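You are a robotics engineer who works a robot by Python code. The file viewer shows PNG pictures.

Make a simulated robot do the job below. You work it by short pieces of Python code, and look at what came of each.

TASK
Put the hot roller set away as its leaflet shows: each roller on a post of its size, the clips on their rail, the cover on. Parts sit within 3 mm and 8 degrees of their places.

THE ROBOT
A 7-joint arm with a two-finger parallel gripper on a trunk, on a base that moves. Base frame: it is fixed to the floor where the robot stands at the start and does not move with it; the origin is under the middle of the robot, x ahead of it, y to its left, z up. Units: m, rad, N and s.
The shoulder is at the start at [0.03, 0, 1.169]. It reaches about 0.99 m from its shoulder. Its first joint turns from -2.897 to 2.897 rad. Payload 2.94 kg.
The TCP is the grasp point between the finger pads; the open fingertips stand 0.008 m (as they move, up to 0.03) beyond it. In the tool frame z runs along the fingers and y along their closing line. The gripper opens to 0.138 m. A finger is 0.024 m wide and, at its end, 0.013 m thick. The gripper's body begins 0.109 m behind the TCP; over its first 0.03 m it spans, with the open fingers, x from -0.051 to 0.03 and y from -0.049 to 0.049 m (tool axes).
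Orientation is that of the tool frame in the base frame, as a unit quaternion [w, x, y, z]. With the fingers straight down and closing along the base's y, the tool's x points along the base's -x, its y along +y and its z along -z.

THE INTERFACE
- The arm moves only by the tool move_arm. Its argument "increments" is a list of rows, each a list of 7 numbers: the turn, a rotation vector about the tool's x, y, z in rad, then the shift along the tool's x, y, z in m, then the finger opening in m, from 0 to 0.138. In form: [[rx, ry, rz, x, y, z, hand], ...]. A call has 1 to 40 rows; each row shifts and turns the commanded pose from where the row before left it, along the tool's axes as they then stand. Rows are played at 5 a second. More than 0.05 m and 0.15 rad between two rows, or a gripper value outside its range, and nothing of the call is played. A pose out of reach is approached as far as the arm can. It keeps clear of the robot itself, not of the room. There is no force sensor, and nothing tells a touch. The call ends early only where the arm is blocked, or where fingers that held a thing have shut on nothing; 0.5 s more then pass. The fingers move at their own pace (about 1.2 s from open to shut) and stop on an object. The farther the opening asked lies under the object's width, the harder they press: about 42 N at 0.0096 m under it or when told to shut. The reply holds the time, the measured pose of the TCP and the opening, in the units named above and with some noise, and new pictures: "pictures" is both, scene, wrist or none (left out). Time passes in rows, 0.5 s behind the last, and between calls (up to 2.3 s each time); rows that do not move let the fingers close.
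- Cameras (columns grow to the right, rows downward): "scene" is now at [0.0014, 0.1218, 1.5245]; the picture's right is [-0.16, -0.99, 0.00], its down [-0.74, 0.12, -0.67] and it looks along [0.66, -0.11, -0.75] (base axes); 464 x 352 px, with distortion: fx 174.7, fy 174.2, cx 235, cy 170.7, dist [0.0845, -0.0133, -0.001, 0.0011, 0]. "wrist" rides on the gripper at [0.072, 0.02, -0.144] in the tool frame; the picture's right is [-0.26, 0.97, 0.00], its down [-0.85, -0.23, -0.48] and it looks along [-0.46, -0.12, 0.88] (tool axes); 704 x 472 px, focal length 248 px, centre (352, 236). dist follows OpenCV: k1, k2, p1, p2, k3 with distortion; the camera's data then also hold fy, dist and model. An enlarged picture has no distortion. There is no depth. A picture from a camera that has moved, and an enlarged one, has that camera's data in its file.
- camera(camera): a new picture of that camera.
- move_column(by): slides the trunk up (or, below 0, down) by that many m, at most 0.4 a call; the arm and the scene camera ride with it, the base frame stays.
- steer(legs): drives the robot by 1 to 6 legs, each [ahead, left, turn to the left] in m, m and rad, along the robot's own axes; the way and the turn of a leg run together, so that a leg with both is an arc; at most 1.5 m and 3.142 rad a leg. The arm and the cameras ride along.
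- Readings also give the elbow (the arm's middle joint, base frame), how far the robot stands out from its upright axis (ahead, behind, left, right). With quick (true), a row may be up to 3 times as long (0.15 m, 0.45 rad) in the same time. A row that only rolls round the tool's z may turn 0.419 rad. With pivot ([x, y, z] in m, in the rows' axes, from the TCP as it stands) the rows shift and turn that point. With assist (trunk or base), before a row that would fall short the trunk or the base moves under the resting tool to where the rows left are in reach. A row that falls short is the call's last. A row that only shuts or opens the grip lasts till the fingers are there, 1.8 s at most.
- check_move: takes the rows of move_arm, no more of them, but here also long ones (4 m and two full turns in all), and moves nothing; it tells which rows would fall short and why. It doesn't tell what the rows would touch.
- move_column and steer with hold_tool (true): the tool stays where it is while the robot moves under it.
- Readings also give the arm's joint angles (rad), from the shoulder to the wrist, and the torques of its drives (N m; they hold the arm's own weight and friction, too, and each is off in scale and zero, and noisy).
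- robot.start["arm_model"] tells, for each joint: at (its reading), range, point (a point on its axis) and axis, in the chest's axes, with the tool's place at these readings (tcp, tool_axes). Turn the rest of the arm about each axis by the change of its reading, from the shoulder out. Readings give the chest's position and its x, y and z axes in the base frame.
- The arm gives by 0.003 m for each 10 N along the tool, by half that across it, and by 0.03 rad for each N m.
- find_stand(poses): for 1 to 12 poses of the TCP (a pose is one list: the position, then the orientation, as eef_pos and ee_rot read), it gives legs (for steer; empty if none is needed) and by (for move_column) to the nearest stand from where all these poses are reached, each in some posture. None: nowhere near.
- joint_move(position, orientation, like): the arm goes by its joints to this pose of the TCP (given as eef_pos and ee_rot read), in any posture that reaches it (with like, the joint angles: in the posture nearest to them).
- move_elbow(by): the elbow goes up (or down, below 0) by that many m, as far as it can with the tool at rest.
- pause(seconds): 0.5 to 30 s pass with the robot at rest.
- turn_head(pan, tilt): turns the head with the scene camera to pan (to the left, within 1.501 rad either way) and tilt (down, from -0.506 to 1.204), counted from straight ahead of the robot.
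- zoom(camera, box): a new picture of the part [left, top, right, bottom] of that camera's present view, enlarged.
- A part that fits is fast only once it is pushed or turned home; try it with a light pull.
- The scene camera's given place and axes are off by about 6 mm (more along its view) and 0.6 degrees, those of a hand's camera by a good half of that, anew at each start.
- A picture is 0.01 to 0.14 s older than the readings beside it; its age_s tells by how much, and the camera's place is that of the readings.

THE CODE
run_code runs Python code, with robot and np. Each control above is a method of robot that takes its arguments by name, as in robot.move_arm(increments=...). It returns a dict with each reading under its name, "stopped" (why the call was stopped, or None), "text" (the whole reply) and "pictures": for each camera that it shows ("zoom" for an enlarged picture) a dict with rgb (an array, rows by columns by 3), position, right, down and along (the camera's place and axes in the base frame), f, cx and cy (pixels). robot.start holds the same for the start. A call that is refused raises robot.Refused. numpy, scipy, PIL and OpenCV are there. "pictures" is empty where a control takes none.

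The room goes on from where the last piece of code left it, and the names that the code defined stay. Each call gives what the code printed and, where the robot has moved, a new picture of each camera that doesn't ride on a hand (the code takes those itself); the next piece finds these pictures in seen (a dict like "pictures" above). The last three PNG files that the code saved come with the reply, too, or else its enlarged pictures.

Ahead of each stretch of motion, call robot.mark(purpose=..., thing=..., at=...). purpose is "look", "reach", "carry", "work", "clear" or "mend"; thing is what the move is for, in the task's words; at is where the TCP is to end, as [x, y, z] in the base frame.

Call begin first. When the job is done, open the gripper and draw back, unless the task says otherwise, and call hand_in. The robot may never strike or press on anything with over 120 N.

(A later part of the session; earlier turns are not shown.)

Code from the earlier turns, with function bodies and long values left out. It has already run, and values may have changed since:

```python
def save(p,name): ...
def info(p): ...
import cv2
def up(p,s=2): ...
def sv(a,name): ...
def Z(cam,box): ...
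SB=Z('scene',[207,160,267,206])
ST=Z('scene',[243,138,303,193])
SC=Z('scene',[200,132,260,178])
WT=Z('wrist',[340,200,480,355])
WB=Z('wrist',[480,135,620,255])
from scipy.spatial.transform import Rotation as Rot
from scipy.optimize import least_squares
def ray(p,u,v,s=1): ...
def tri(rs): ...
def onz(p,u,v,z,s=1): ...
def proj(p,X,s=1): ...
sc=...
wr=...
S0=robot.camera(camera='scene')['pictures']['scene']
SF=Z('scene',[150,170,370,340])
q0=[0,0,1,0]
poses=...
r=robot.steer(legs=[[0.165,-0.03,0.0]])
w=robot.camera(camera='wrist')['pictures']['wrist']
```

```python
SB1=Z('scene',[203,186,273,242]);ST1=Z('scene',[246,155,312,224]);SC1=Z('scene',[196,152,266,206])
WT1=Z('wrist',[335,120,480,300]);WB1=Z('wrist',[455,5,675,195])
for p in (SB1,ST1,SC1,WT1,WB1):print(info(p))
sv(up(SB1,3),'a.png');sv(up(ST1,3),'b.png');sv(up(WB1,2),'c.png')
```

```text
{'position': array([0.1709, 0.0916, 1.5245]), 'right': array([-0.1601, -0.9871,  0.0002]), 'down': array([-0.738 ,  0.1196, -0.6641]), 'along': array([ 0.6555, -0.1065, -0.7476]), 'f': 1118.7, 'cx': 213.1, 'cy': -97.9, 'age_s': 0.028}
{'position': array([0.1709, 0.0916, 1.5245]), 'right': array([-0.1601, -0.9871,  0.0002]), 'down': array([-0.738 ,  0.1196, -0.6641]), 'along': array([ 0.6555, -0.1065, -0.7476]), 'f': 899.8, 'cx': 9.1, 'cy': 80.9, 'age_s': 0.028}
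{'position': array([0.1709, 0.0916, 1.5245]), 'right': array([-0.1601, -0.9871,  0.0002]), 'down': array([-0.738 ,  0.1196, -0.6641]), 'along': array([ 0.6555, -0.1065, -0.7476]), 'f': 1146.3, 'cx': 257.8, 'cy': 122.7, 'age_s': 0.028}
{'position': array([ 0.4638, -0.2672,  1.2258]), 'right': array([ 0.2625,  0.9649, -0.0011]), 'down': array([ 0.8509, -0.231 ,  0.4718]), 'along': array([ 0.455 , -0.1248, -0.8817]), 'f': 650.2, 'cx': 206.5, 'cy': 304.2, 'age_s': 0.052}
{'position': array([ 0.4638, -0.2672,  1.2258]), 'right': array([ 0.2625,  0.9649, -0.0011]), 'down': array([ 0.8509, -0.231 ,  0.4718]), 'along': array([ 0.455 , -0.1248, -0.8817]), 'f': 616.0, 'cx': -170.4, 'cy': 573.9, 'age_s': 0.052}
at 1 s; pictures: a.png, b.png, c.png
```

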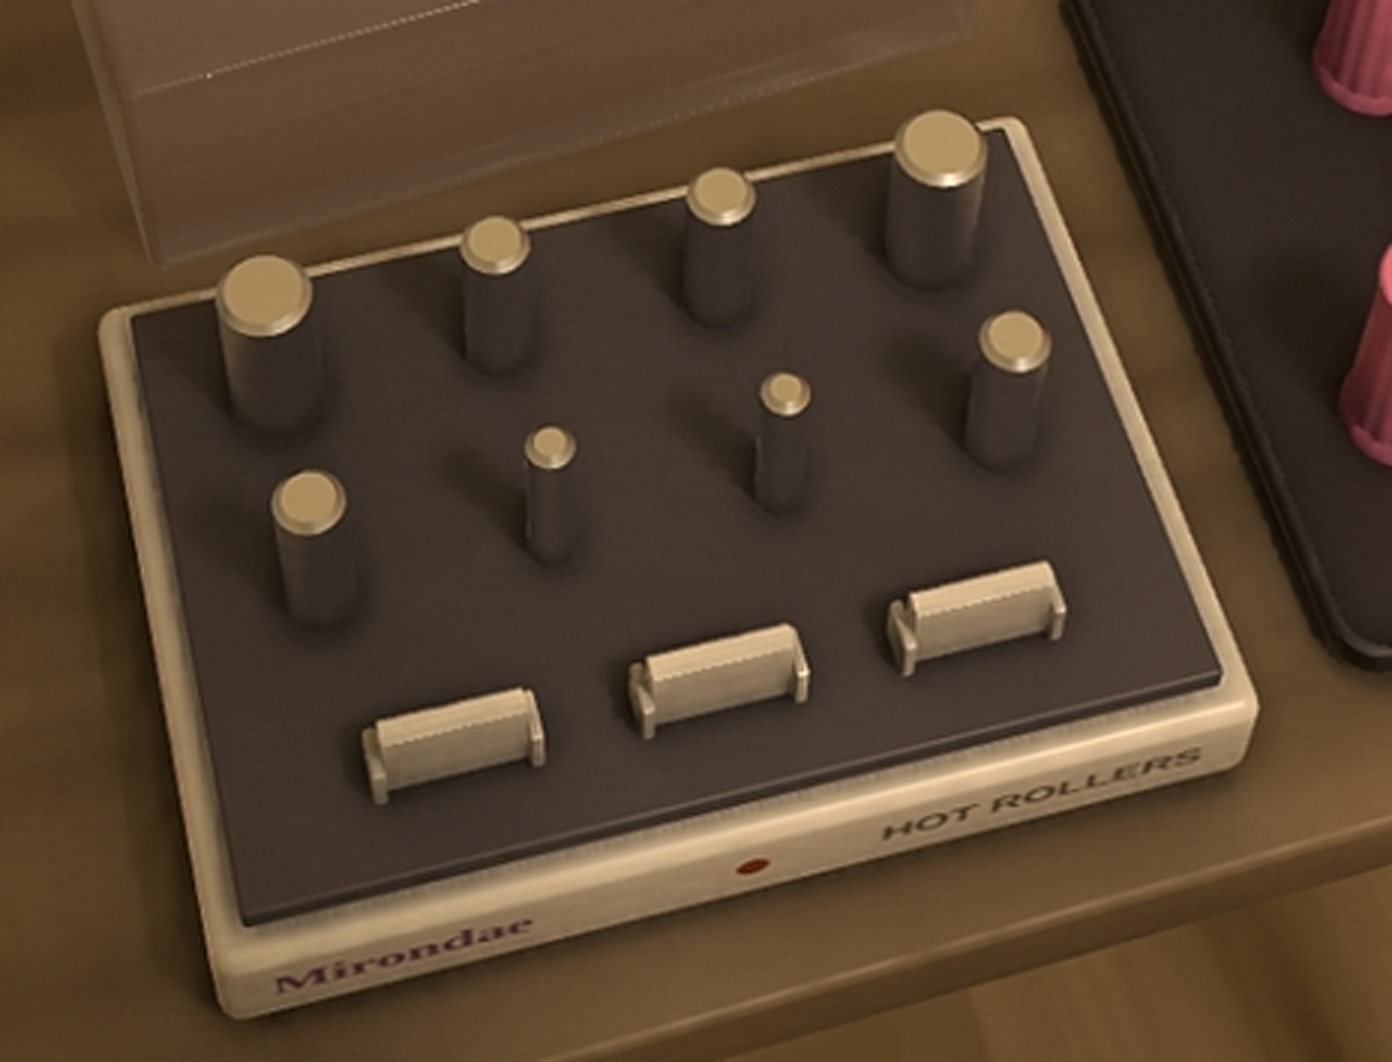

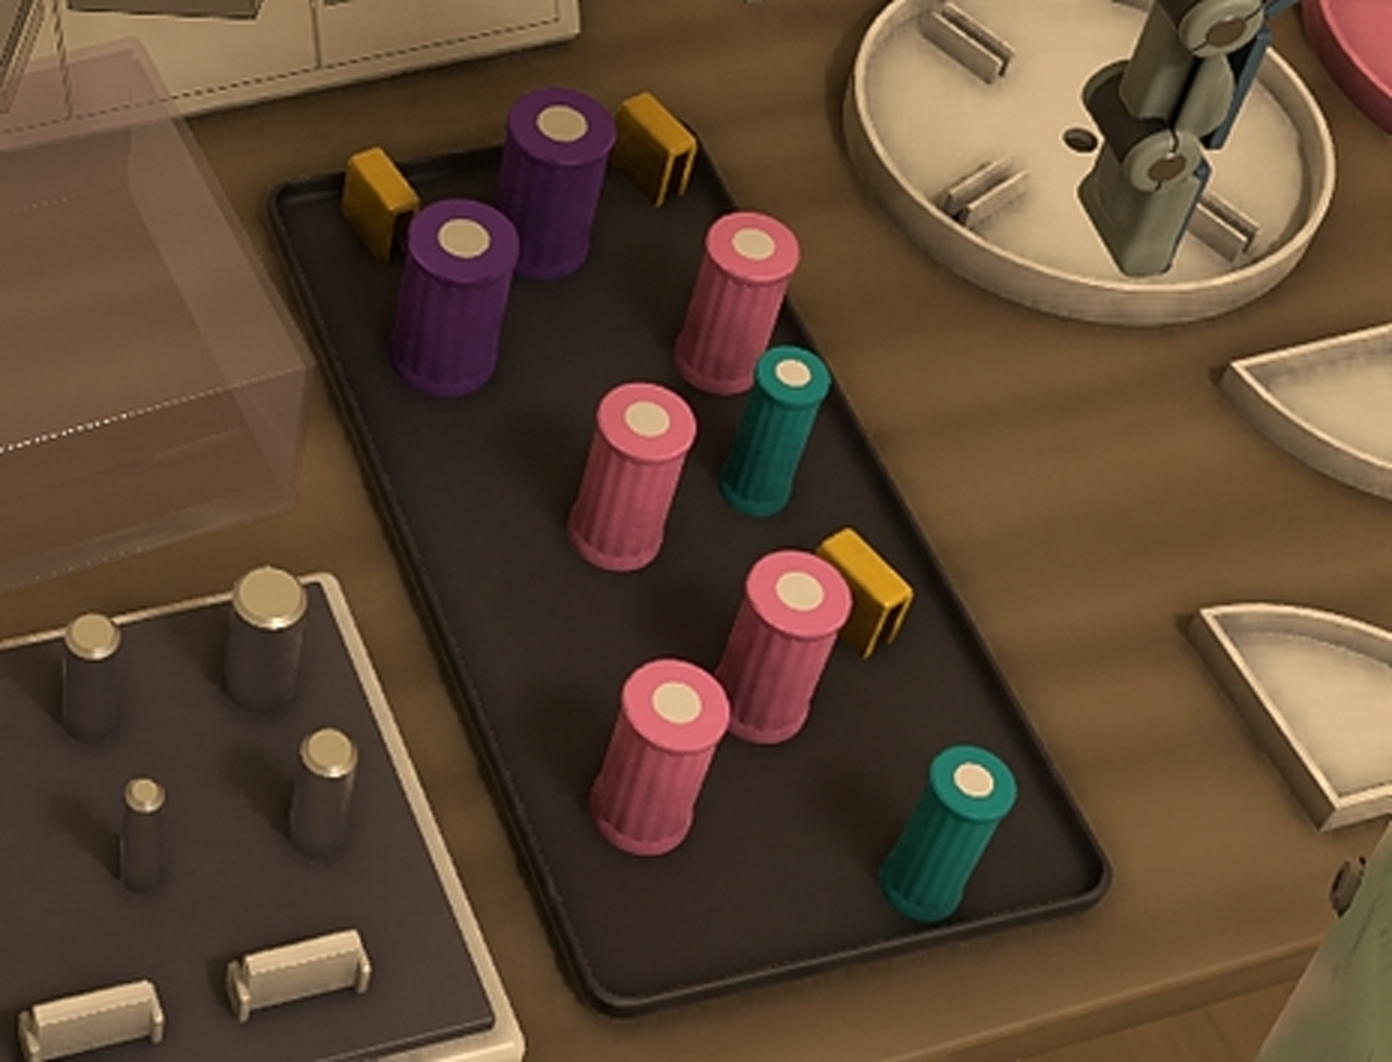

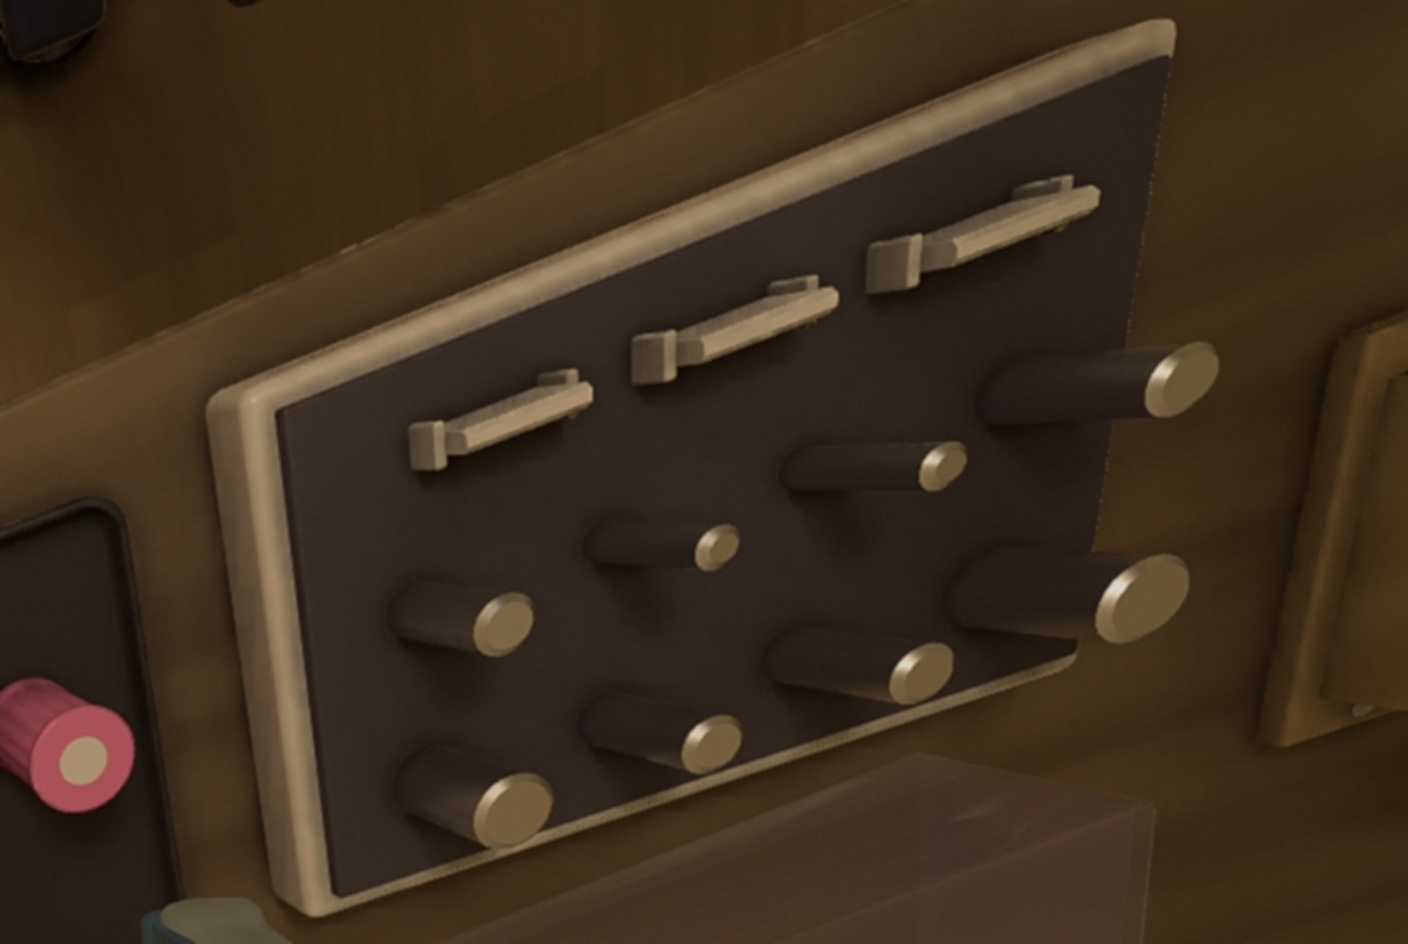

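```python
from scipy.ndimage import map_coordinates, gaussian_filter1d
L={'V1':[0.7464,-0.1521,0.846],'V2':[0.791,-0.2,0.846],'P4':[0.7267,-0.2469,0.846],'G2':[0.6713,-0.2409,0.846],'P3':[0.6617,-0.1888,0.846],'P2':[0.5922,-0.2141,0.846],'P1':[0.5616,-0.1651,0.846],'G1':[0.5234,-0.2409,0.846]}
for k,a,b in [('B0',(264,291),(1146,598)),('B1',(495,241),(923,673)),('B2',(720,193),(714,745)),('B3',(941,146),(515,811)),('F0',(308,500),(1185,379)),('F1',(550,443),(945,466)),('F2',(785,391),(719,547)),('F3',(1015,338),(505,625))]:
    X,e=tri([ray(SB1,*a,3),ray(WB1,*b,2)]);L[k]=X;print(k,X,e)
L={k:np.array(v,float) for k,v in L.items()}
def samp(p,X):
    uv=proj(p,X)-0.5
    im=p['rgb'].astype(np.float32)
    return np.stack([map_coordinates(im[...,c],[uv[...,1],uv[...,0]],order=1,cval=0) for c in range(3)],-1)
def rect(p,C,half=0.02,n=200,ang=0):
    g=(np.arange(n)+0.5)/n*2*half-half
    ex=np.array([np.cos(ang),np.sin(ang),0]);ey=np.array([-np.sin(ang),np.cos(ang),0])
    X=np.array(C)[None,None]-g[:,None,None]*ex-g[None,:,None]*ey
    return samp(p,X).clip(0,255).astype(np.uint8)
rows=[]
for p in (SB,SB1,WB1):
    rows.append(np.hstack([rect(p,L[k],0.02,170) for k in 'B0 B1 B2 B3 F0 F1 F2 F3'.split()]))
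for p in (ST,ST1,WT,WT1):
    rows.append(np.hstack([rect(p,L[k],0.025,170) for k in 'V1 V2 P1 P2 P3 P4 G1 G2'.split()]))
sv(np.vstack(rows),'a.png')
```

```text
B0 [0.5918 0.1111 0.862 ] [0.0024, 0.0024]
B1 [0.5967 0.0572 0.8619] [0.0025, 0.0025]
B2 [0.6017 0.0035 0.8621] [0.0029, 0.0029]
B3 [ 0.606  -0.0503  0.8627] [0.003, 0.003]
F0 [0.5382 0.1065 0.8613] [0.0029, 0.0029]
F1 [0.5433 0.0523 0.8617] [0.0028, 0.0028]
F2 [ 0.548  -0.0014  0.8617] [0.003, 0.003]
F3 [ 0.553  -0.0553  0.8619] [0.0031, 0.0031]
at 1 s; pictures: a.png
```

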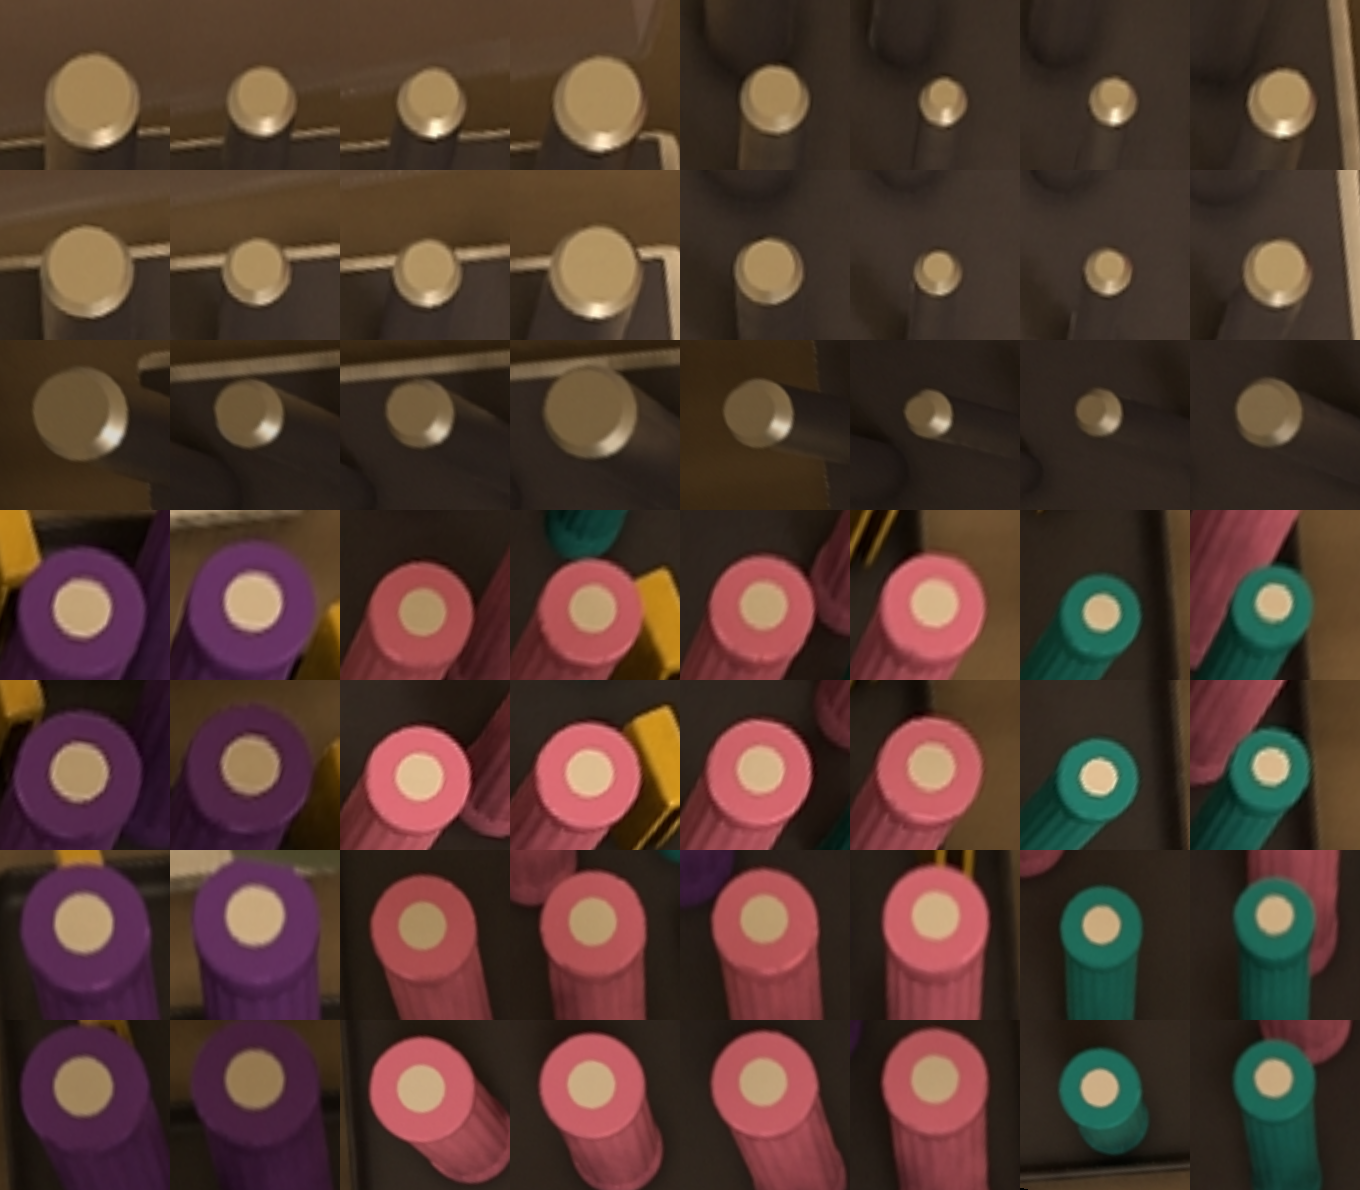

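```python
POSTS='B0 B1 B2 B3 F0 F1 F2 F3'.split();ROLL='V1 V2 P1 P2 P3 P4 G1 G2'.split()
RAD=dict(B0=.011,B3=.011,B1=.008,B2=.008,F0=.008,F3=.008,F1=.0055,F2=.0055)
for k in ROLL: RAD[k]={'V':.0087,'P':.0071,'G':.0055}[k[0]]
def fitc(p,C,r,search=0.008,w=(0,1,0),dbg=False):
    half=r+search+0.003;res=0.0002;n=int(2*half/res);half=n*res/2
    g=(np.arange(n)+0.5)*res-half
    X=np.array(C)[None,None]+g[:,None,None]*np.array([1.,0,0])+g[None,:,None]*np.array([0,1.,0])
    rgb=samp(p,X);I=cv2.GaussianBlur((rgb@np.array(w,np.float32)).astype(np.float32),(0,0),1.0)
    gx=np.gradient(I,axis=0);gy=np.gradient(I,axis=1);m=np.hypot(gx,gy);s=np.percentile(m,90)+0.5
    nx=(gx/(m+s)).astype(np.float32);ny=(gy/(m+s)).astype(np.float32)
    K=int(r/res)+5;a=np.arange(-K,K+1);A,B=np.meshgrid(a,a,indexing='ij');D=np.hypot(A,B)+1e-9;W=np.exp(-(D-r/res)**2/(2*1.2**2));W/=W.sum()
    sc=-(cv2.filter2D(nx,-1,(W*A/D).astype(np.float32))+cv2.filter2D(ny,-1,(W*B/D).astype(np.float32)))
    sc[np.hypot(g[:,None],g[None])>search]=-9
    c=np.array(np.unravel_index(sc.argmax(),sc.shape),float);rr=r/res
    th=np.linspace(0,2*np.pi,72,endpoint=False);t=np.arange(-5,5.01,0.25)
    for it in range(2):
        P=c[None,None]+(rr+t)[None,:,None]*np.stack([np.cos(th),np.sin(th)],-1)[:,None]
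        v=map_coordinates(I,[P[...,0],P[...,1]],order=3,mode='nearest');d=-np.gradient(v,axis=1)
        j=d.argmax(1);E=P[np.arange(72),j];ok=(j>0)&(j<len(t)-1)&(d.max(1)>0.3)
        if ok.sum()<20: return None
        f=least_squares(lambda x:np.hypot(*(E[ok]-x[:2]).T)-x[2],[*c,rr],loss='cauchy',f_scale=0.6);c=f.x[:2];rr=f.x[2]
    inl=(np.abs(f.fun)<1.3).sum()/72
    Cn=np.array(C)+np.array([*((c+0.5)*res-half),0])
    q=Cn-p['position'];z=q@p['along']
    return dict(C=Cn,r=rr*res,inl=inl,n=np.array([q@p['right']/z,q@p['down']/z]),rn=rr*res/z,score=sc.max())
def camR(p):
    M=np.stack([p['right'],p['down'],p['along']],1);U,_,Vt=np.linalg.svd(M);return U@Vt
VIEWS=[]
def addview(cam,pics,names,tag,search=0.009,verb=True):
    v=dict(cam=cam,pos=np.array(pics[0]['position']),R=camR(pics[0]),obs={},tag=tag,pics=pics)
    for k in names:
        best=None
        for p in pics:
            uv=proj(p,L[k]);h,w_=p['rgb'].shape[:2]
            if not(5<uv[0]<w_-5 and 5<uv[1]<h-5):continue
            f=fitc(p,L[k],RAD[k],search)
            if f and f['inl']>0.6 and abs(f['r']-RAD[k])<0.0007 and (best is None or p['f']>best[0]):best=(p['f'],f)
        if best:v['obs'][k]=best[1]
    VIEWS.append(v)
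    if verb:print(tag,{k:(round(o['r']*1e3,2),round(o['inl'],2)) for k,o in v['obs'].items()})
    return v
for k in POSTS:L[k][2]=0.860
addview('scene',[SB,ST],POSTS+ROLL,'s0');addview('wrist',[WB,WT],['B0','F0','F1']+ROLL,'w0')
addview('scene',[SB1,ST1],POSTS+ROLL,'s1');addview('wrist',[WB1,WT1],POSTS+ROLL,'w1')
CAL={'scene':np.zeros(6),'wrist':np.zeros(6)}
def corrpose(pos,R,c,dv=np.zeros(6)):
    return pos+R@c[:3]+dv[:3],Rot.from_rotvec(dv[3:]).as_matrix()@R@Rot.from_rotvec(c[3:]).as_matrix()
EXTRA=[]
def BA(sp=0.0004,sr=0.0008,so=0.0003,verb=True):
    names=sorted({k for v in VIEWS for k in v['obs']});ix={k:i for i,k in enumerate(names)};nv=len(VIEWS)
    def un(x):return {'scene':x[:6],'wrist':x[6:12]},x[12:12+6*nv].reshape(-1,6),x[12+6*nv:].reshape(-1,3)
    def res(x,split=False):
        c,dv,X=un(x);o=[]
        for v,d in zip(VIEWS,dv):
            if not v['obs']:o.append(np.zeros(2));continue
            P,R=corrpose(v['pos'],v['R'],c[v['cam']],d);q=(X[[ix[k] for k in v['obs']]]-P)@R
            sg=np.hypot(so*0.7,0.0001/q[:,2:])
            o.append(((q[:,:2]/q[:,2:]-np.array([b['n'] for b in v['obs'].values()]))/sg).ravel())
        if split:return o
        o.append(c['scene']/np.array([.005,.005,.008,.008,.008,.008]));o.append(c['wrist']/np.array([.003,.003,.004,.005,.005,.005]))
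        o.append((dv/np.array([sp]*3+[sr]*3)).ravel())
        for grp in (POSTS,ROLL):
            z=X[[ix[k] for k in grp if k in ix],2];o.append((z-z.mean())/0.0001)
        for e in EXTRA:o.append(e(c,{k:X[i] for k,i in ix.items()}))
        return np.concatenate(o)
    x0=np.concatenate([CAL['scene'],CAL['wrist']]+[v.get('dv',np.zeros(6)) for v in VIEWS]+[L[k] for k in names])
    f=least_squares(res,x0,x_scale=1e-3,loss='soft_l1',f_scale=2.5)
    c,dv,X=un(f.x);CAL.update(c)
    for k in names:L[k]=X[ix[k]].copy()
    sd=np.sqrt(np.diag(np.linalg.inv(f.jac.T@f.jac)))
    for v,d,o in zip(VIEWS,dv,res(f.x,True)):
        v['dv']=d
        if verb:print(v['tag'],len(v['obs']),'rms %.2f'%np.sqrt((o**2).mean()),(d*1e3).round(2))
    print('scene',(c['scene']*1e3).round(1),(sd[:6]*1e3).round(1));print('wrist',(c['wrist']*1e3).round(2),(sd[6:12]*1e3).round(2))
    if verb:
        for k in names:print(k,L[k],(sd[12+6*nv:].reshape(-1,3)[ix[k]]*1e3).round(1))
BA()
```

```text
s0 {'B0': (np.float64(10.94), np.float64(0.78)), 'B1': (np.float64(7.98), np.float64(0.82)), 'B2': (np.float64(7.96), np.float64(0.75)), 'B3': (np.float64(10.94), np.float64(0.76)), 'F0': (np.float64(7.94), np.float64(0.81)), 'F1': (np.float64(5.42), np.float64(0.89)), 'F2': (np.float64(5.42), np.float64(0.93)), 'F3': (np.float64(7.99), np.float64(0.74)), 'V1': (np.float64(8.47), np.float64(0.89)), 'V2': (np.float64(8.56), np.float64(0.89)), 'P1': (np.float64(6.91), np.float64(1.0)), 'P2': (np.float64(6.93), np.float64(0.99)), 'P3': (np.float64(6.94), np.float64(0.93)), 'P4': (np.float64(6.92), np.float64(0.96)), 'G1': (np.float64(5.41), np.float64(0.94)), 'G2': (np.float64(5.38), np.float64(0.94))}
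w0 {'B0': (np.float64(11.07), np.float64(0.69)), 'F0': (np.float64(8.09), np.float64(0.81)), 'F1': (np.float64(5.62), np.float64(0.9)), 'V1': (np.float64(8.68), np.float64(0.97)), 'V2': (np.float64(8.69), np.float64(0.9)), 'P1': (np.float64(6.99), np.float64(1.0)), 'P2': (np.float64(6.98), np.float64(1.0)), 'P3': (np.float64(7.01), np.float64(1.0)), 'P4': (np.float64(7.0), np.float64(0.86)), 'G1': (np.float64(5.47), np.float64(1.0)), 'G2': (np.float64(5.48), np.float64(0.97))}
s1 {'B0': (np.float64(10.72), np.float64(0.64)), 'B2': (np.float64(7.9), np.float64(0.64)), 'F0': (np.float64(8.03), np.float64(0.71)), 'F1': (np.float64(5.52), np.float64(0.65)), 'F2': (np.float64(5.45), np.float64(0.68)), 'F3': (np.float64(7.83), np.float64(0.67)), 'V1': (np.float64(8.55), np.float64(0.86)), 'V2': (np.float64(8.56), np.float64(0.76)), 'P1': (np.float64(6.93), np.float64(0.94)), 'P2': (np.float64(6.92), np.float64(0.89)), 'P3': (np.float64(6.93), np.float64(0.92)), 'P4': (np.float64(6.87), np.float64(0.83)), 'G1': (np.float64(5.36), np.float64(0.85)), 'G2': (np.float64(5.44), np.float64(0.97))}
w1 {'B0': (np.float64(11.1), np.float64(0.82)), 'B1': (np.float64(8.09), np.float64(0.96)), 'B2': (np.float64(8.08), np.float64(0.85)), 'B3': (np.float64(10.91), np.float64(0.68)), 'F0': (np.float64(8.07), np.float64(0.92)), 'F1': (np.float64(5.59), np.float64(0.85)), 'F2': (np.float64(5.48), np.float64(0.82)), 'F3': (np.float64(7.85), np.float64(0.64)), 'V1': (np.float64(8.66), np.float64(1.0)), 'V2': (np.float64(8.66), np.float64(0.97)), 'P1': (np.float64(6.99), np.float64(1.0)), 'P2': (np.float64(6.97), np.float64(1.0)), 'P3': (np.float64(6.99), np.float64(1.0)), 'P4': (np.float64(6.97), np.float64(0.86)), 'G1': (np.float64(5.48), np.float64(1.0)), 'G2': (np.float64(5.5), np.float64(1.0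))}
s0 16 rms 0.33 [-0.09  0.1  -0.12  0.    0.11  0.36]
w0 11 rms 0.11 [ 0.15  0.05 -0.29  0.04  0.13 -0.41]
s1 14 rms 0.34 [ 0.1  -0.07  0.11 -0.07 -0.14 -0.32]
w1 16 rms 0.20 [-0.16 -0.08  0.3  -0.04 -0.16  0.54]
scene [-4.9  0.1  2.9  4.3  2.  -7.2] [3.1 2.8 3.9 1.5 2.6 2.3]
wrist [-1.75 -0.01 -0.6  -1.06  2.38 -4.17] [2.76 2.61 3.58 1.59 1.87 2.48]
B0 [0.5922 0.1121 0.8619] [3.2 3.1 3.5]
B1 [0.5976 0.0583 0.8619] [3.2 3.  3.5]
B2 [0.6029 0.0045 0.8619] [3.2 3.  3.5]
B3 [ 0.6082 -0.0492  0.8619] [3.2 2.9 3.5]
F0 [0.5385 0.1068 0.8619] [3.2 3.  3.5]
F1 [0.5438 0.053  0.862 ] [3.1 3.  3.5]
F2 [ 0.5491 -0.0008  0.8619] [3.1 2.9 3.5]
F3 [ 0.5544 -0.0546  0.8619] [3.1 2.9 3.5]
G1 [ 0.5286 -0.2405  0.8424] [3.1 2.9 3.5]
G2 [ 0.6812 -0.2408  0.8424] [3.2 3.  3.5]
P1 [ 0.5666 -0.164   0.8424] [3.1 2.9 3.5]
P2 [ 0.599  -0.2135  0.8424] [3.1 2.9 3.5]
P3 [ 0.67   -0.188   0.8424] [3.2 3.  3.5]
P4 [ 0.7371 -0.2469  0.8424] [3.3 3.  3.5]
V1 [ 0.7544 -0.1503  0.8424] [3.4 3.  3.5]
V2 [ 0.802  -0.199   0.8424] [3.5 3.1 3.5]
at 1 s; pictures: none, as the robot has not moved
```

```python
FL=Z('wrist',[135,232,285,362]);FR=Z('wrist',[440,178,600,298])
sv(up(FL,2),'a.png');sv(up(FR,2),'b.png');print(info(FL),info(FR))
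SG=Z('scene',[295,100,385,180]);sv(up(SG,3),'c.png')
```

```text
{'position': array([ 0.4638, -0.2672,  1.2258]), 'right': array([ 0.2625,  0.9649, -0.0011]), 'down': array([ 0.8509, -0.231 ,  0.4718]), 'along': array([ 0.455 , -0.1248, -0.8817]), 'f': 900.3, 'cx': 867.6, 'cy': 14.5, 'age_s': 0.052} {'position': array([ 0.4638, -0.2672,  1.2258]), 'right': array([ 0.2625,  0.9649, -0.0011]), 'down': array([ 0.8509, -0.231 ,  0.4718]), 'along': array([ 0.455 , -0.1248, -0.8817]), 'f': 975.3, 'cx': -308.8, 'cy': 228.1, 'age_s': 0.052}
at 1 s; pictures: a.png, b.png, c.png
```

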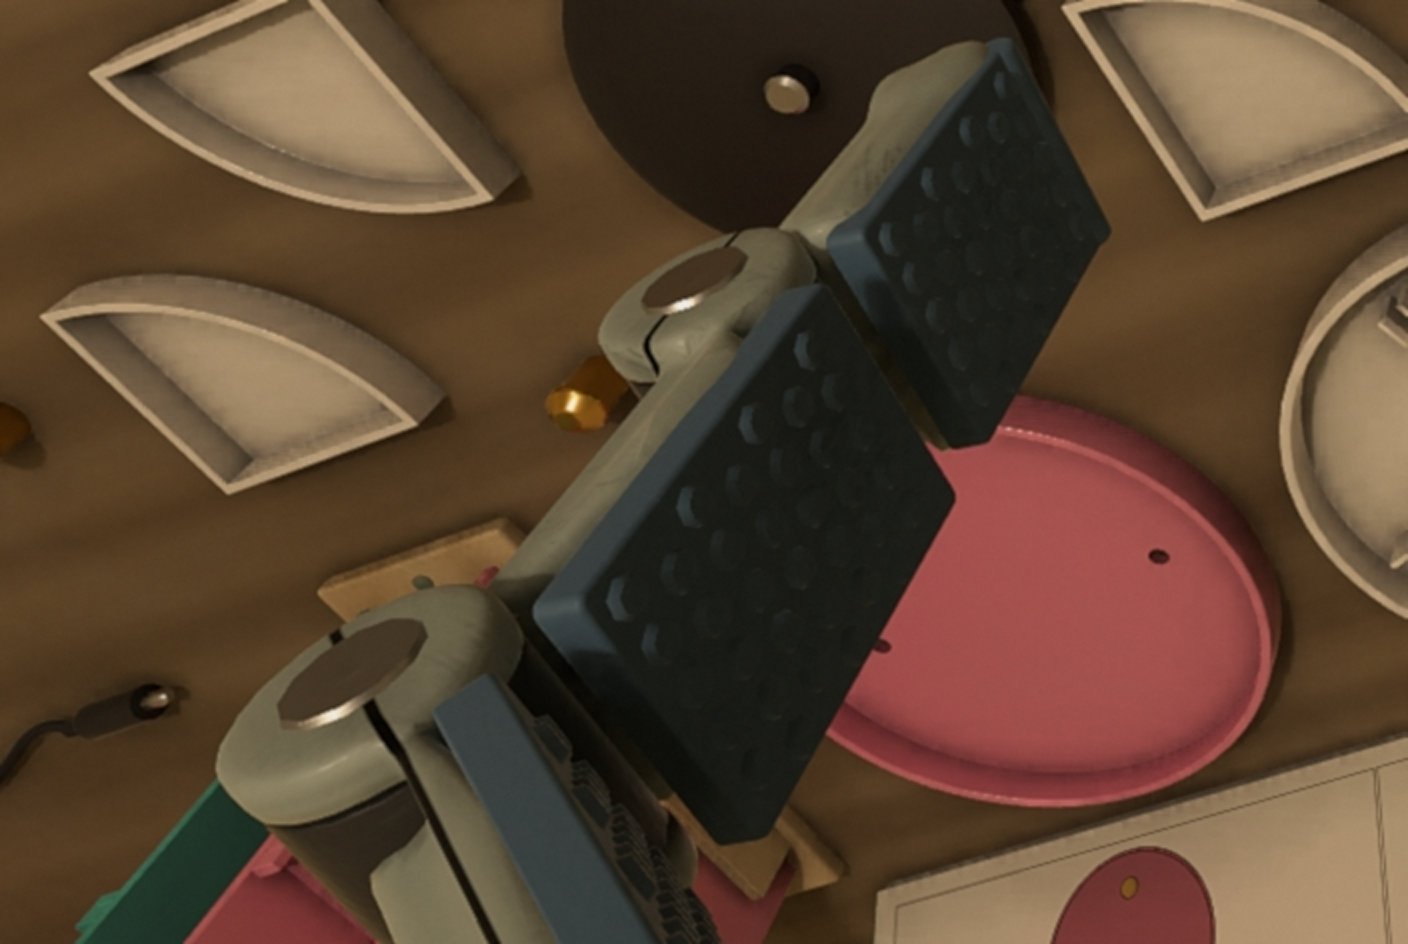

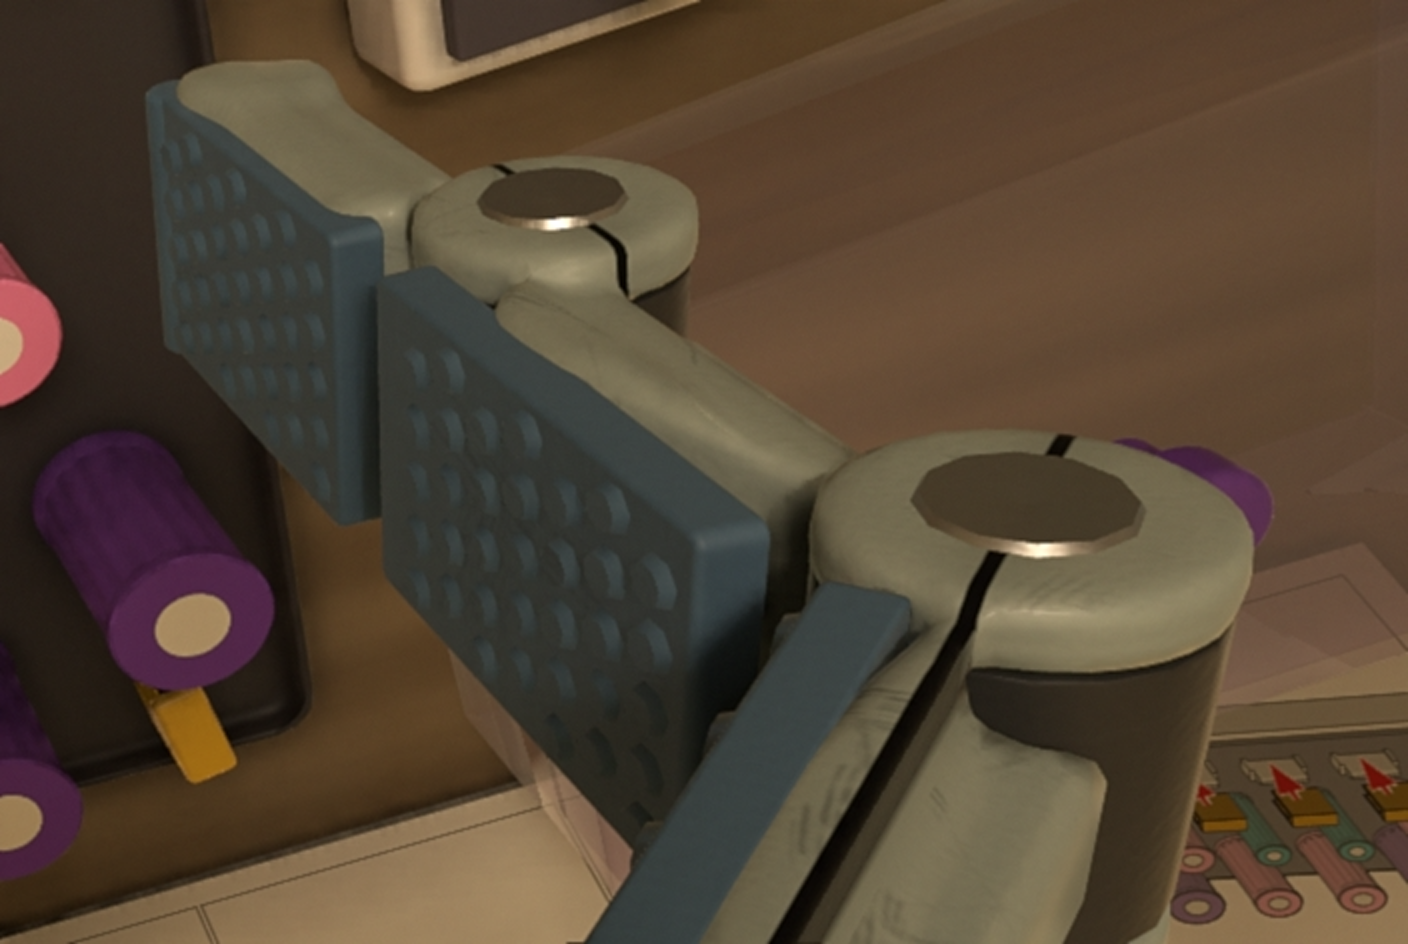

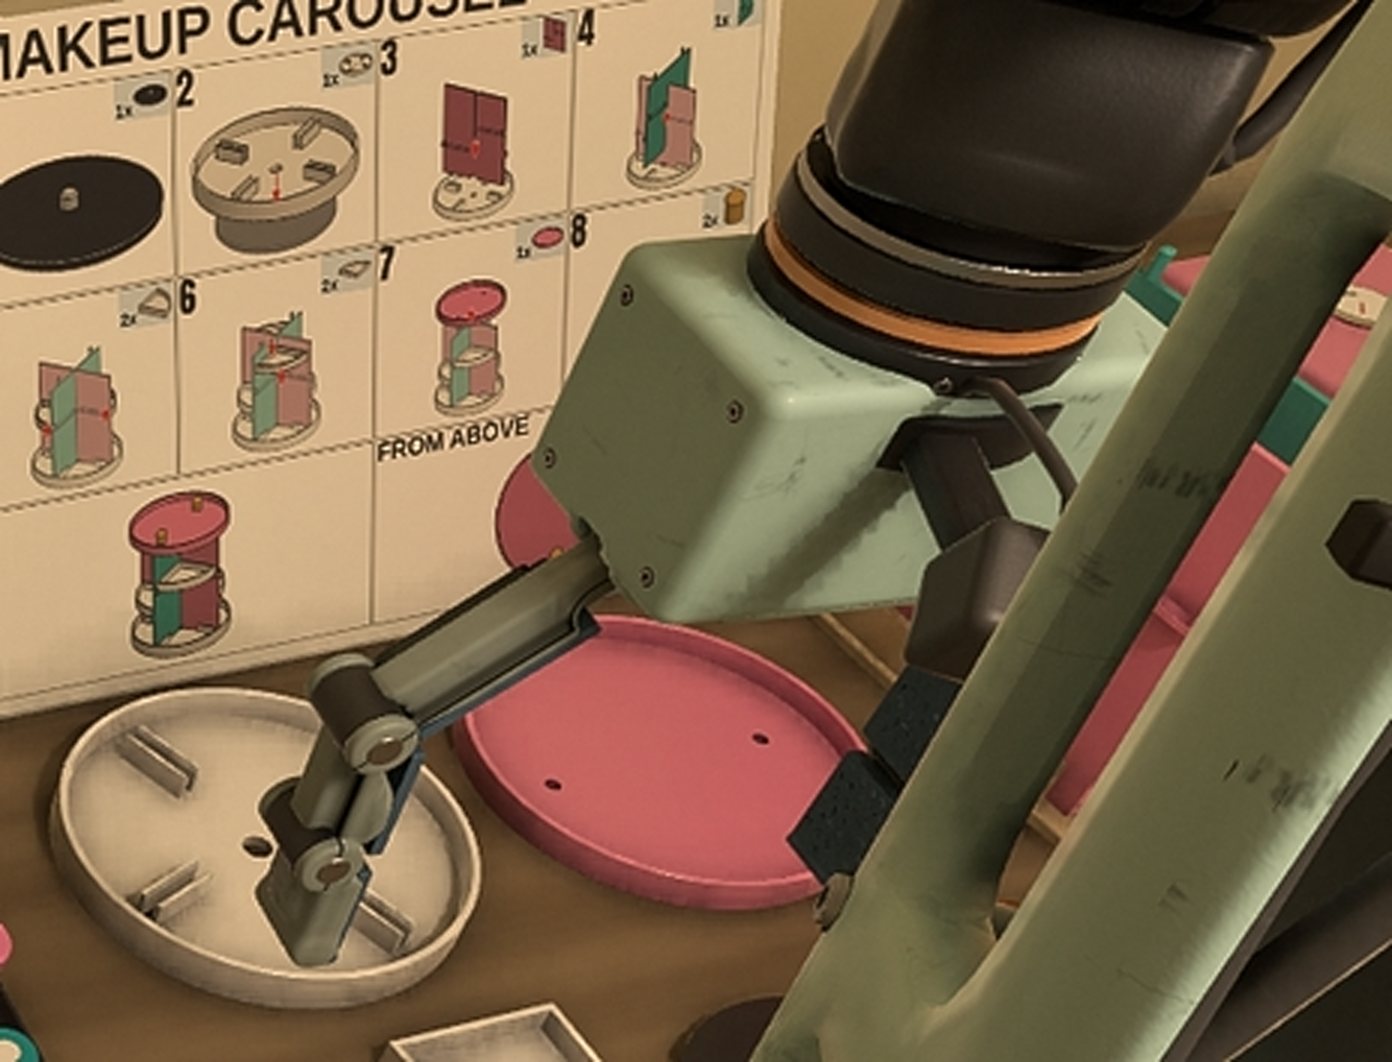

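```python
Rtc=Rot.from_quat([0,1,0,0]).as_matrix().T@camR(WT);ptc=np.array([0.0724,0.0196,-0.1442]);print(Rtc)
def nn(p,u,v,s):return np.array([(u/s-p['cx'])/p['f'],(v/s-p['cy'])/p['f']])
FO=[('tip',1,-1,nn(FL,1008,42,2)),('tip',-1,-1,nn(FL,1111,231,2)),('base',1,-1,nn(FL,860,240,2)),('base',-1,-1,nn(FL,990,442,2)),
('md',1,-1,nn(FL,820,285,2)),('md',-1,-1,nn(FL,957,497,2)),('mp',1,-1,nn(FL,578,610,2)),('mp',-1,-1,nn(FL,765,838,2)),('p1',1,-1,nn(FL,694,277,2)),('p2',1,-1,nn(FL,353,668,2)),
('tip',1,1,nn(FR,146,91,2)),('tip',-1,1,nn(FR,165,347,2)),('base',1,1,nn(FR,335,234,2)),('base',-1,1,nn(FR,340,526,2)),('md',1,1,nn(FR,379,280,2)),('md',-1,1,nn(FR,383,573,2)),('mp',1,1,nn(FR,700,540,2)),('p1',1,1,nn(FR,552,194,2)),('p2',1,1,nn(FR,1027,498,2))]
fn=['tip','base','md','mp','p1','p2']
def fres(x):
    c=x[:6];F=x[6:].reshape(-1,3);P,R=corrpose(ptc,Rtc,c);o=[]
    for k,sx,sy,n in FO:
        q=(F[fn.index(k)]*[sx,sy,1]-P)@R;o+=list((q[:2]/q[2]-n)/(0.001 if k[0]=='p' else 0.002))
    o+=[(F[0,1]-0.0691)/0.0004,(F[1,1]-0.0693)/0.0007,(F[0,2]-0.008)/0.0007]
    o+=list((c-CAL['wrist'])/np.array([.003,.003,.004,.002,.002,.0025]))
    return np.array(o)
f=least_squares(fres,np.r_[CAL['wrist'],[.012,.069,.008,.012,.069,-.02,.012,.069,-.025,.012,.069,-.055,.014,.08,-.025,.014,.08,-.06]],x_scale=1e-3)
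sd=np.sqrt(np.diag(np.linalg.inv(f.jac.T@f.jac)))
print(f.x[:6]*1e3,sd[:6]*1e3);print(f.x[6:].reshape(-1,3));print(f.fun.round(1));print(corrpose(ptc,Rtc,f.x[:6])[0],corrpose(ptc,Rtc,CAL['wrist'])[0])
FING=f
sv(np.hstack([rect(WT1,[0.68,-0.19,0.8424],0.19,760),rect(ST1,[0.68,-0.19,0.8424],0.19,760)]),'a.png')
```

```text
[[-0.2616 -0.8483 -0.4605]
 [ 0.9652 -0.23   -0.1246]
 [-0.0002 -0.477   0.8789]]
[ 0.5615 -2.6888 -3.1733 -1.7481  3.455  -5.3358] [0.308  0.4945 1.0776 1.9141 1.7382 0.6432]
[[ 0.0118  0.0688  0.008 ]
 [ 0.0116  0.0701 -0.0239]
 [ 0.0115  0.0702 -0.0306]
 [ 0.0115  0.0711 -0.0636]
 [ 0.0131  0.0824 -0.0275]
 [ 0.0129  0.0836 -0.067 ]]
[ 0.7 -0.4  0.1  0.7  0.1 -1.5 -0.9  0.6  0.9 -0.  -0.3  0.1 -0.1 -1.3 -0.8  0.3  0.1  0.5  0.1  0.6  0.4 -0.1  0.7 -0.7 -0.8  1.2  0.4  0.  -0.  -0.3  0.5
  0.2 -0.3  0.8 -0.1 -0.4 -0.1 -0.5 -0.8  1.1 -0.   0.8 -0.9 -0.6 -0.3  0.5 -0.5]
[ 0.076   0.0212 -0.1457] [ 0.0731  0.018  -0.1447]
at 1 s; pictures: a.png
```

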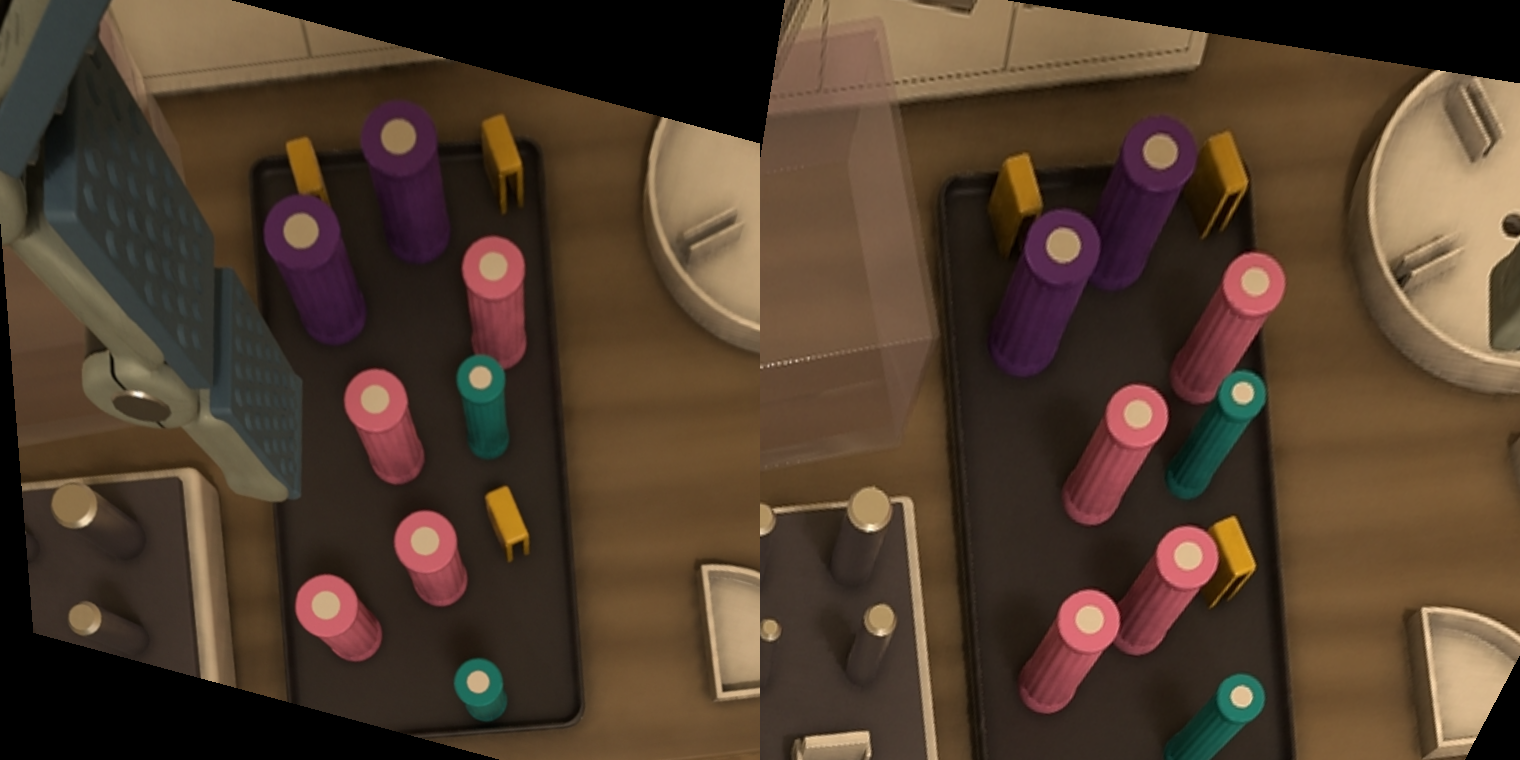

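```python
def fres2(x):
    o=fres(x);o[-6:]=x[:6]/0.03;return o
f=least_squares(fres2,FING.x,x_scale=1e-3);Cf=np.linalg.inv(f.jac.T@f.jac)[:6,:6]+np.diag([.0003]*3+[.001]*3)**2
cf=f.x[:6].copy();Wf=np.linalg.cholesky(np.linalg.inv(Cf)).T;print(cf*1e3,np.sqrt(np.diag(Cf))*1e3)
EXTRA[:]=[lambda c,X:Wf@(c['wrist']-cf)]
BA()
def cp(p,v):
    P,R=corrpose(np.array(p['position']),camR(p),CAL[v['cam']],v.get('dv',np.zeros(6)))
    q=dict(p);q.update(position=P,right=R[:,0],down=R[:,1],along=R[:,2]);return q
s0,w0,s1,w1=VIEWS
sb,st,sb1,st1,wb,wt,wb1,wt1=cp(SB,s0),cp(ST,s0),cp(SB1,s1),cp(ST1,s1),cp(WB,w0),cp(WT,w0),cp(WB1,w1),cp(WT1,w1)
print('deckFL',*tri([ray(sb,259,886,3),ray(wb,1114,152,2),ray(sb1,243,915,3),ray(wb1,1171,56,2)]))
print('deckFR',*tri([ray(sb,1276,666,3),ray(sb1,1222,672,3),ray(wb1,285,408,2)]))
print('deckBR',*tri([ray(sb,1052,168,3),ray(sb1,1003,127,3),ray(wb1,341,897,2)]))
print('deckBL',*tri([ray(sb,133,342,3),ray(sb1,131,318,3),ray(wb1,1077,653,2)]))
print('rail0 top L',*tri([ray(sb,397,690,3),ray(sb1,375,724,3),ray(wb1,1100,197,2),ray(wb,1019,346,2)]))
print('rail0 top R',*tri([ray(sb,549,661,3),ray(sb1,528,690,3),ray(wb1,957,255,2),ray(wb,845,403,2)]))
print('clipC near top corners',*tri([ray(st,962,579,3),ray(st1,913,592,3),ray(wt,518,439,2)]))
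print('clipC foot',*tri([ray(st,912,661,3),ray(st1,866,658,3),ray(wt,537,383,2)]))
for k,p,u,v,s,r in [('P1',st1,634,854,3,.0152),('G1',st1,912,920,3,.0118),('P1',wt,768,184,2,.0152),('G1',wt,522,147,2,.0118),('V1',wt,866,586,2,.0185)]:
    for z in (0.776,0.780,0.784):print(k,z,round(np.linalg.norm((onz(p,u,v,z,s)-L[k])[:2])-r,4),end='; ')
    print()
```

```text
[  0.2717  -4.513   -3.1141 -12.2804   5.7971  -4.0967] [0.7245 1.4111 1.171  7.6551 3.8299 1.6772]
s0 16 rms 0.33 [-0.09  0.06 -0.13 -0.1   0.14  0.34]
w0 11 rms 0.10 [ 0.18 -0.05 -0.29 -0.05  0.24 -0.47]
s1 14 rms 0.34 [ 0.09 -0.02  0.12  0.04 -0.17 -0.29]
w1 16 rms 0.19 [-0.17  0.01  0.3  -0.01 -0.17  0.47]
scene [-6.7  2.  -0.4  4.4  0.6 -8. ] [1.9 1.3 2.  1.5 2.4 1.4]
wrist [ 0.48 -2.64 -3.14 -1.51  3.51 -5.19] [0.43 0.56 1.11 1.54 1.64 1.19]
B0 [0.5891 0.1155 0.8632] [1.1 1.3 1.6]
B1 [0.5945 0.0618 0.8632] [1.1 1.2 1.6]
B2 [0.5999 0.008  0.8632] [1.1 1.  1.6]
B3 [ 0.6052 -0.0458  0.8632] [1.1 0.9 1.6]
F0 [0.5354 0.1102 0.8632] [1.  1.3 1.6]
F1 [0.5408 0.0564 0.8632] [1.  1.1 1.6]
F2 [0.5461 0.0026 0.8632] [1.  1.  1.6]
F3 [ 0.5514 -0.0513  0.8631] [1.  0.9 1.6]
G1 [ 0.5259 -0.2371  0.8436] [0.9 0.6 1.7]
G2 [ 0.6785 -0.2372  0.8436] [1.3 0.7 1.7]
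P1 [ 0.5638 -0.1605  0.8436] [1.  0.7 1.6]
P2 [ 0.5963 -0.21    0.8436] [1.  0.7 1.7]
P3 [ 0.6673 -0.1844  0.8436] [1.2 0.7 1.7]
P4 [ 0.7345 -0.2432  0.8436] [1.5 0.8 1.7]
V1 [ 0.7517 -0.1466  0.8436] [1.5 0.9 1.7]
V2 [ 0.7993 -0.1952  0.8436] [1.7 0.9 1.7]
deckFL [0.4656 0.1336 0.8166] [0.0001, 0.0003, 0.0002, 0.0002]
deckFR [ 0.4871 -0.088   0.818 ] [0.0004, 0.0001, 0.0004]
deckBR [ 0.6391 -0.0728  0.8172] [0.0001, 0.0003, 0.0003]
deckBL [0.6173 0.1491 0.8166] [0.0002, 0.0002, 0.0001]
rail0 top L [0.4916 0.1009 0.8417] [0.0007, 0.0009, 0.0008, 0.0008]
rail0 top R [0.4948 0.0683 0.8418] [0.0005, 0.0006, 0.0001, 0.0004]
clipC near top corners [ 0.6097 -0.26    0.8109] [0.0011, 0.0011, 0.0022]
clipC foot [ 0.6061 -0.2499  0.7827] [0.0001, 0.0001, 0.0001]
P1 0.776 -0.0029; P1 0.78 -0.0005; P1 0.784 0.0019; 
G1 0.776 -0.0028; G1 0.78 -0.0004; G1 0.784 0.0022; 
P1 0.776 -0.0023; P1 0.78 -0.0001; P1 0.784 0.0022; 
G1 0.776 -0.0021; G1 0.78 -0.0002; G1 0.784 0.0018; 
V1 0.776 -0.0052; V1 0.78 -0.0014; V1 0.784 0.0025;
at 1 s; pictures: none, as the robot has not moved
```

```python
R0=Rot.from_quat([0,1,0,0])
def Ryaw(deg):return Rot.from_euler('z',deg,degrees=True)*R0
def qR(q):return Rot.from_quat([q[1],q[2],q[3],q[0]])
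ST_={'p':np.array(r['eef_pos']),'R':qR(r['ee_rot']),'g':0.138}
LOG=[]
def plan(pts,R=None,g=None,v=0.22,rad=0.04,acc=0.45,rspan=(0,1),gspan=(0,1),minrows=1):
    P=[ST_['p']]+[np.array(p,float) for p in pts];n=len(P)-1
    vs=np.broadcast_to(v,n);rs=np.broadcast_to(rad,max(n-1,1));D=[];V=[];prev=P[0]
    for i in range(1,n+1):
        if i<n:
            a=P[i-1]-P[i];b=P[i+1]-P[i];la,lb=np.linalg.norm(a),np.linalg.norm(b)
            A=P[i]+a/la*min(rs[i-1],np.linalg.norm(prev-P[i]));B=P[i]+b/lb*min(rs[i-1],lb*(0.5 if i<n-1 else 1))
        else:A=P[i]
        t=np.linspace(0,1,80,endpoint=False)[:,None]
        D+=list(prev+(A-prev)*t);V+=[vs[i-1]]*80
        if i<n:
            D+=list((1-t)**2*A+2*t*(1-t)*P[i]+t**2*B);V+=list(np.linspace(vs[i-1],vs[i],80));prev=B
    D=np.array(D+[P[-1]]);V=np.array(V+[0.]);V[0]=0
    ds=np.linalg.norm(np.diff(D,axis=0),axis=1)+1e-9
    for i in range(1,len(V)):V[i]=min(V[i],np.sqrt(V[i-1]**2+2*acc*ds[i-1]))
    for i in range(len(V)-2,-1,-1):V[i]=min(V[i],np.sqrt(V[i+1]**2+2*acc*ds[i]))
    T=np.r_[0,np.cumsum(2*ds/(V[1:]+V[:-1]))]
    Ra=ST_['R'];Rb=Ra if R is None else R;rv=(Ra.inv()*Rb).as_rotvec();gb=ST_['g'] if g is None else g
    N=max(int(np.ceil(T[-1]/0.2)),minrows,int(np.ceil(np.linalg.norm(rv)*1.3/0.145/(rspan[1]-rspan[0]))))
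    def ease(u,s):
        u=np.clip((u-s[0])/(s[1]-s[0]),0,1);return 0.5*u+0.5*(3*u*u-2*u**3)
    out=[]
    for k in range(1,N+1):
        u=k/N;out.append((np.array([np.interp(u*T[-1],T,D[:,j]) for j in range(3)]),Ra*Rot.from_rotvec(rv*ease(u,rspan)),ST_['g']+(gb-ST_['g'])*np.clip((u-gspan[0])/(gspan[1]-gspan[0]),0,1)))
    return out
def torows(tr):
    p,R=ST_['p'],ST_['R'];rows=[]
    for q,S,g in tr:
        rows.append([*map(float,(R.inv()*S).as_rotvec()),*map(float,R.inv().apply(q-p)),float(g)]);p,R=q,S
    return rows
def play(tr):
    global last,wp,MP,MR
    assert len(tr)<=40
    last=robot.move_arm(increments=torows(tr),pictures='wrist');ST_.update(p=tr[-1][0].copy(),R=tr[-1][1],g=tr[-1][2])
    wp=last['pictures']['wrist'];MR=Rot.from_matrix(camR(wp)@Rtc.T);MP=wp['position']-MR.apply(ptc)
    LOG.append((dict(ST_),last))
    print('rows',len(tr),'t',last['time_s'],'stop',last['stopped'],'cmd',ST_['p'],'gap',last['finger_gap'])
    print('  read-cmd mm',((np.array(last['eef_pos'])-ST_['p'])*1e3).round(1),'cam-cmd',((MP-ST_['p'])*1e3).round(1),'rot mrad',((qR(last['ee_rot'])*ST_['R'].inv()).as_rotvec()*1e3).round(1),((MR*ST_['R'].inv()).as_rotvec()*1e3).round(1),'tq',last['joint torques'])
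    if last['stopped']:print(last['text']);raise RuntimeError('stopped')
    return last
RG=Ryaw(-40)
tgt=np.r_[L['V1'][:2],0.905]
tr=plan([tgt+[0,0,0.06],tgt],R=RG,g=0.056,rad=0.05,gspan=(0,0.7),rspan=(0,0.85))
print(robot.check_move(increments=torows(tr))['text'])
robot.mark(purpose='reach',thing='large purple roller',at=[*map(float,L['V1'][:2]),0.852])
play(tr);print(last['text']);sv(up(wp,2),'a.png')
```

```text
Traceback (most recent call last):
  File "code14", line 4, in <module>
    ST_={'p':np.array(r['eef_pos']),'R':qR(r['ee_rot']),'g':0.138}
                      ~^^^^^^^^^^^
TypeError: 'float' object is not subscriptable
at 1 s; pictures: none, as the robot has not moved
```

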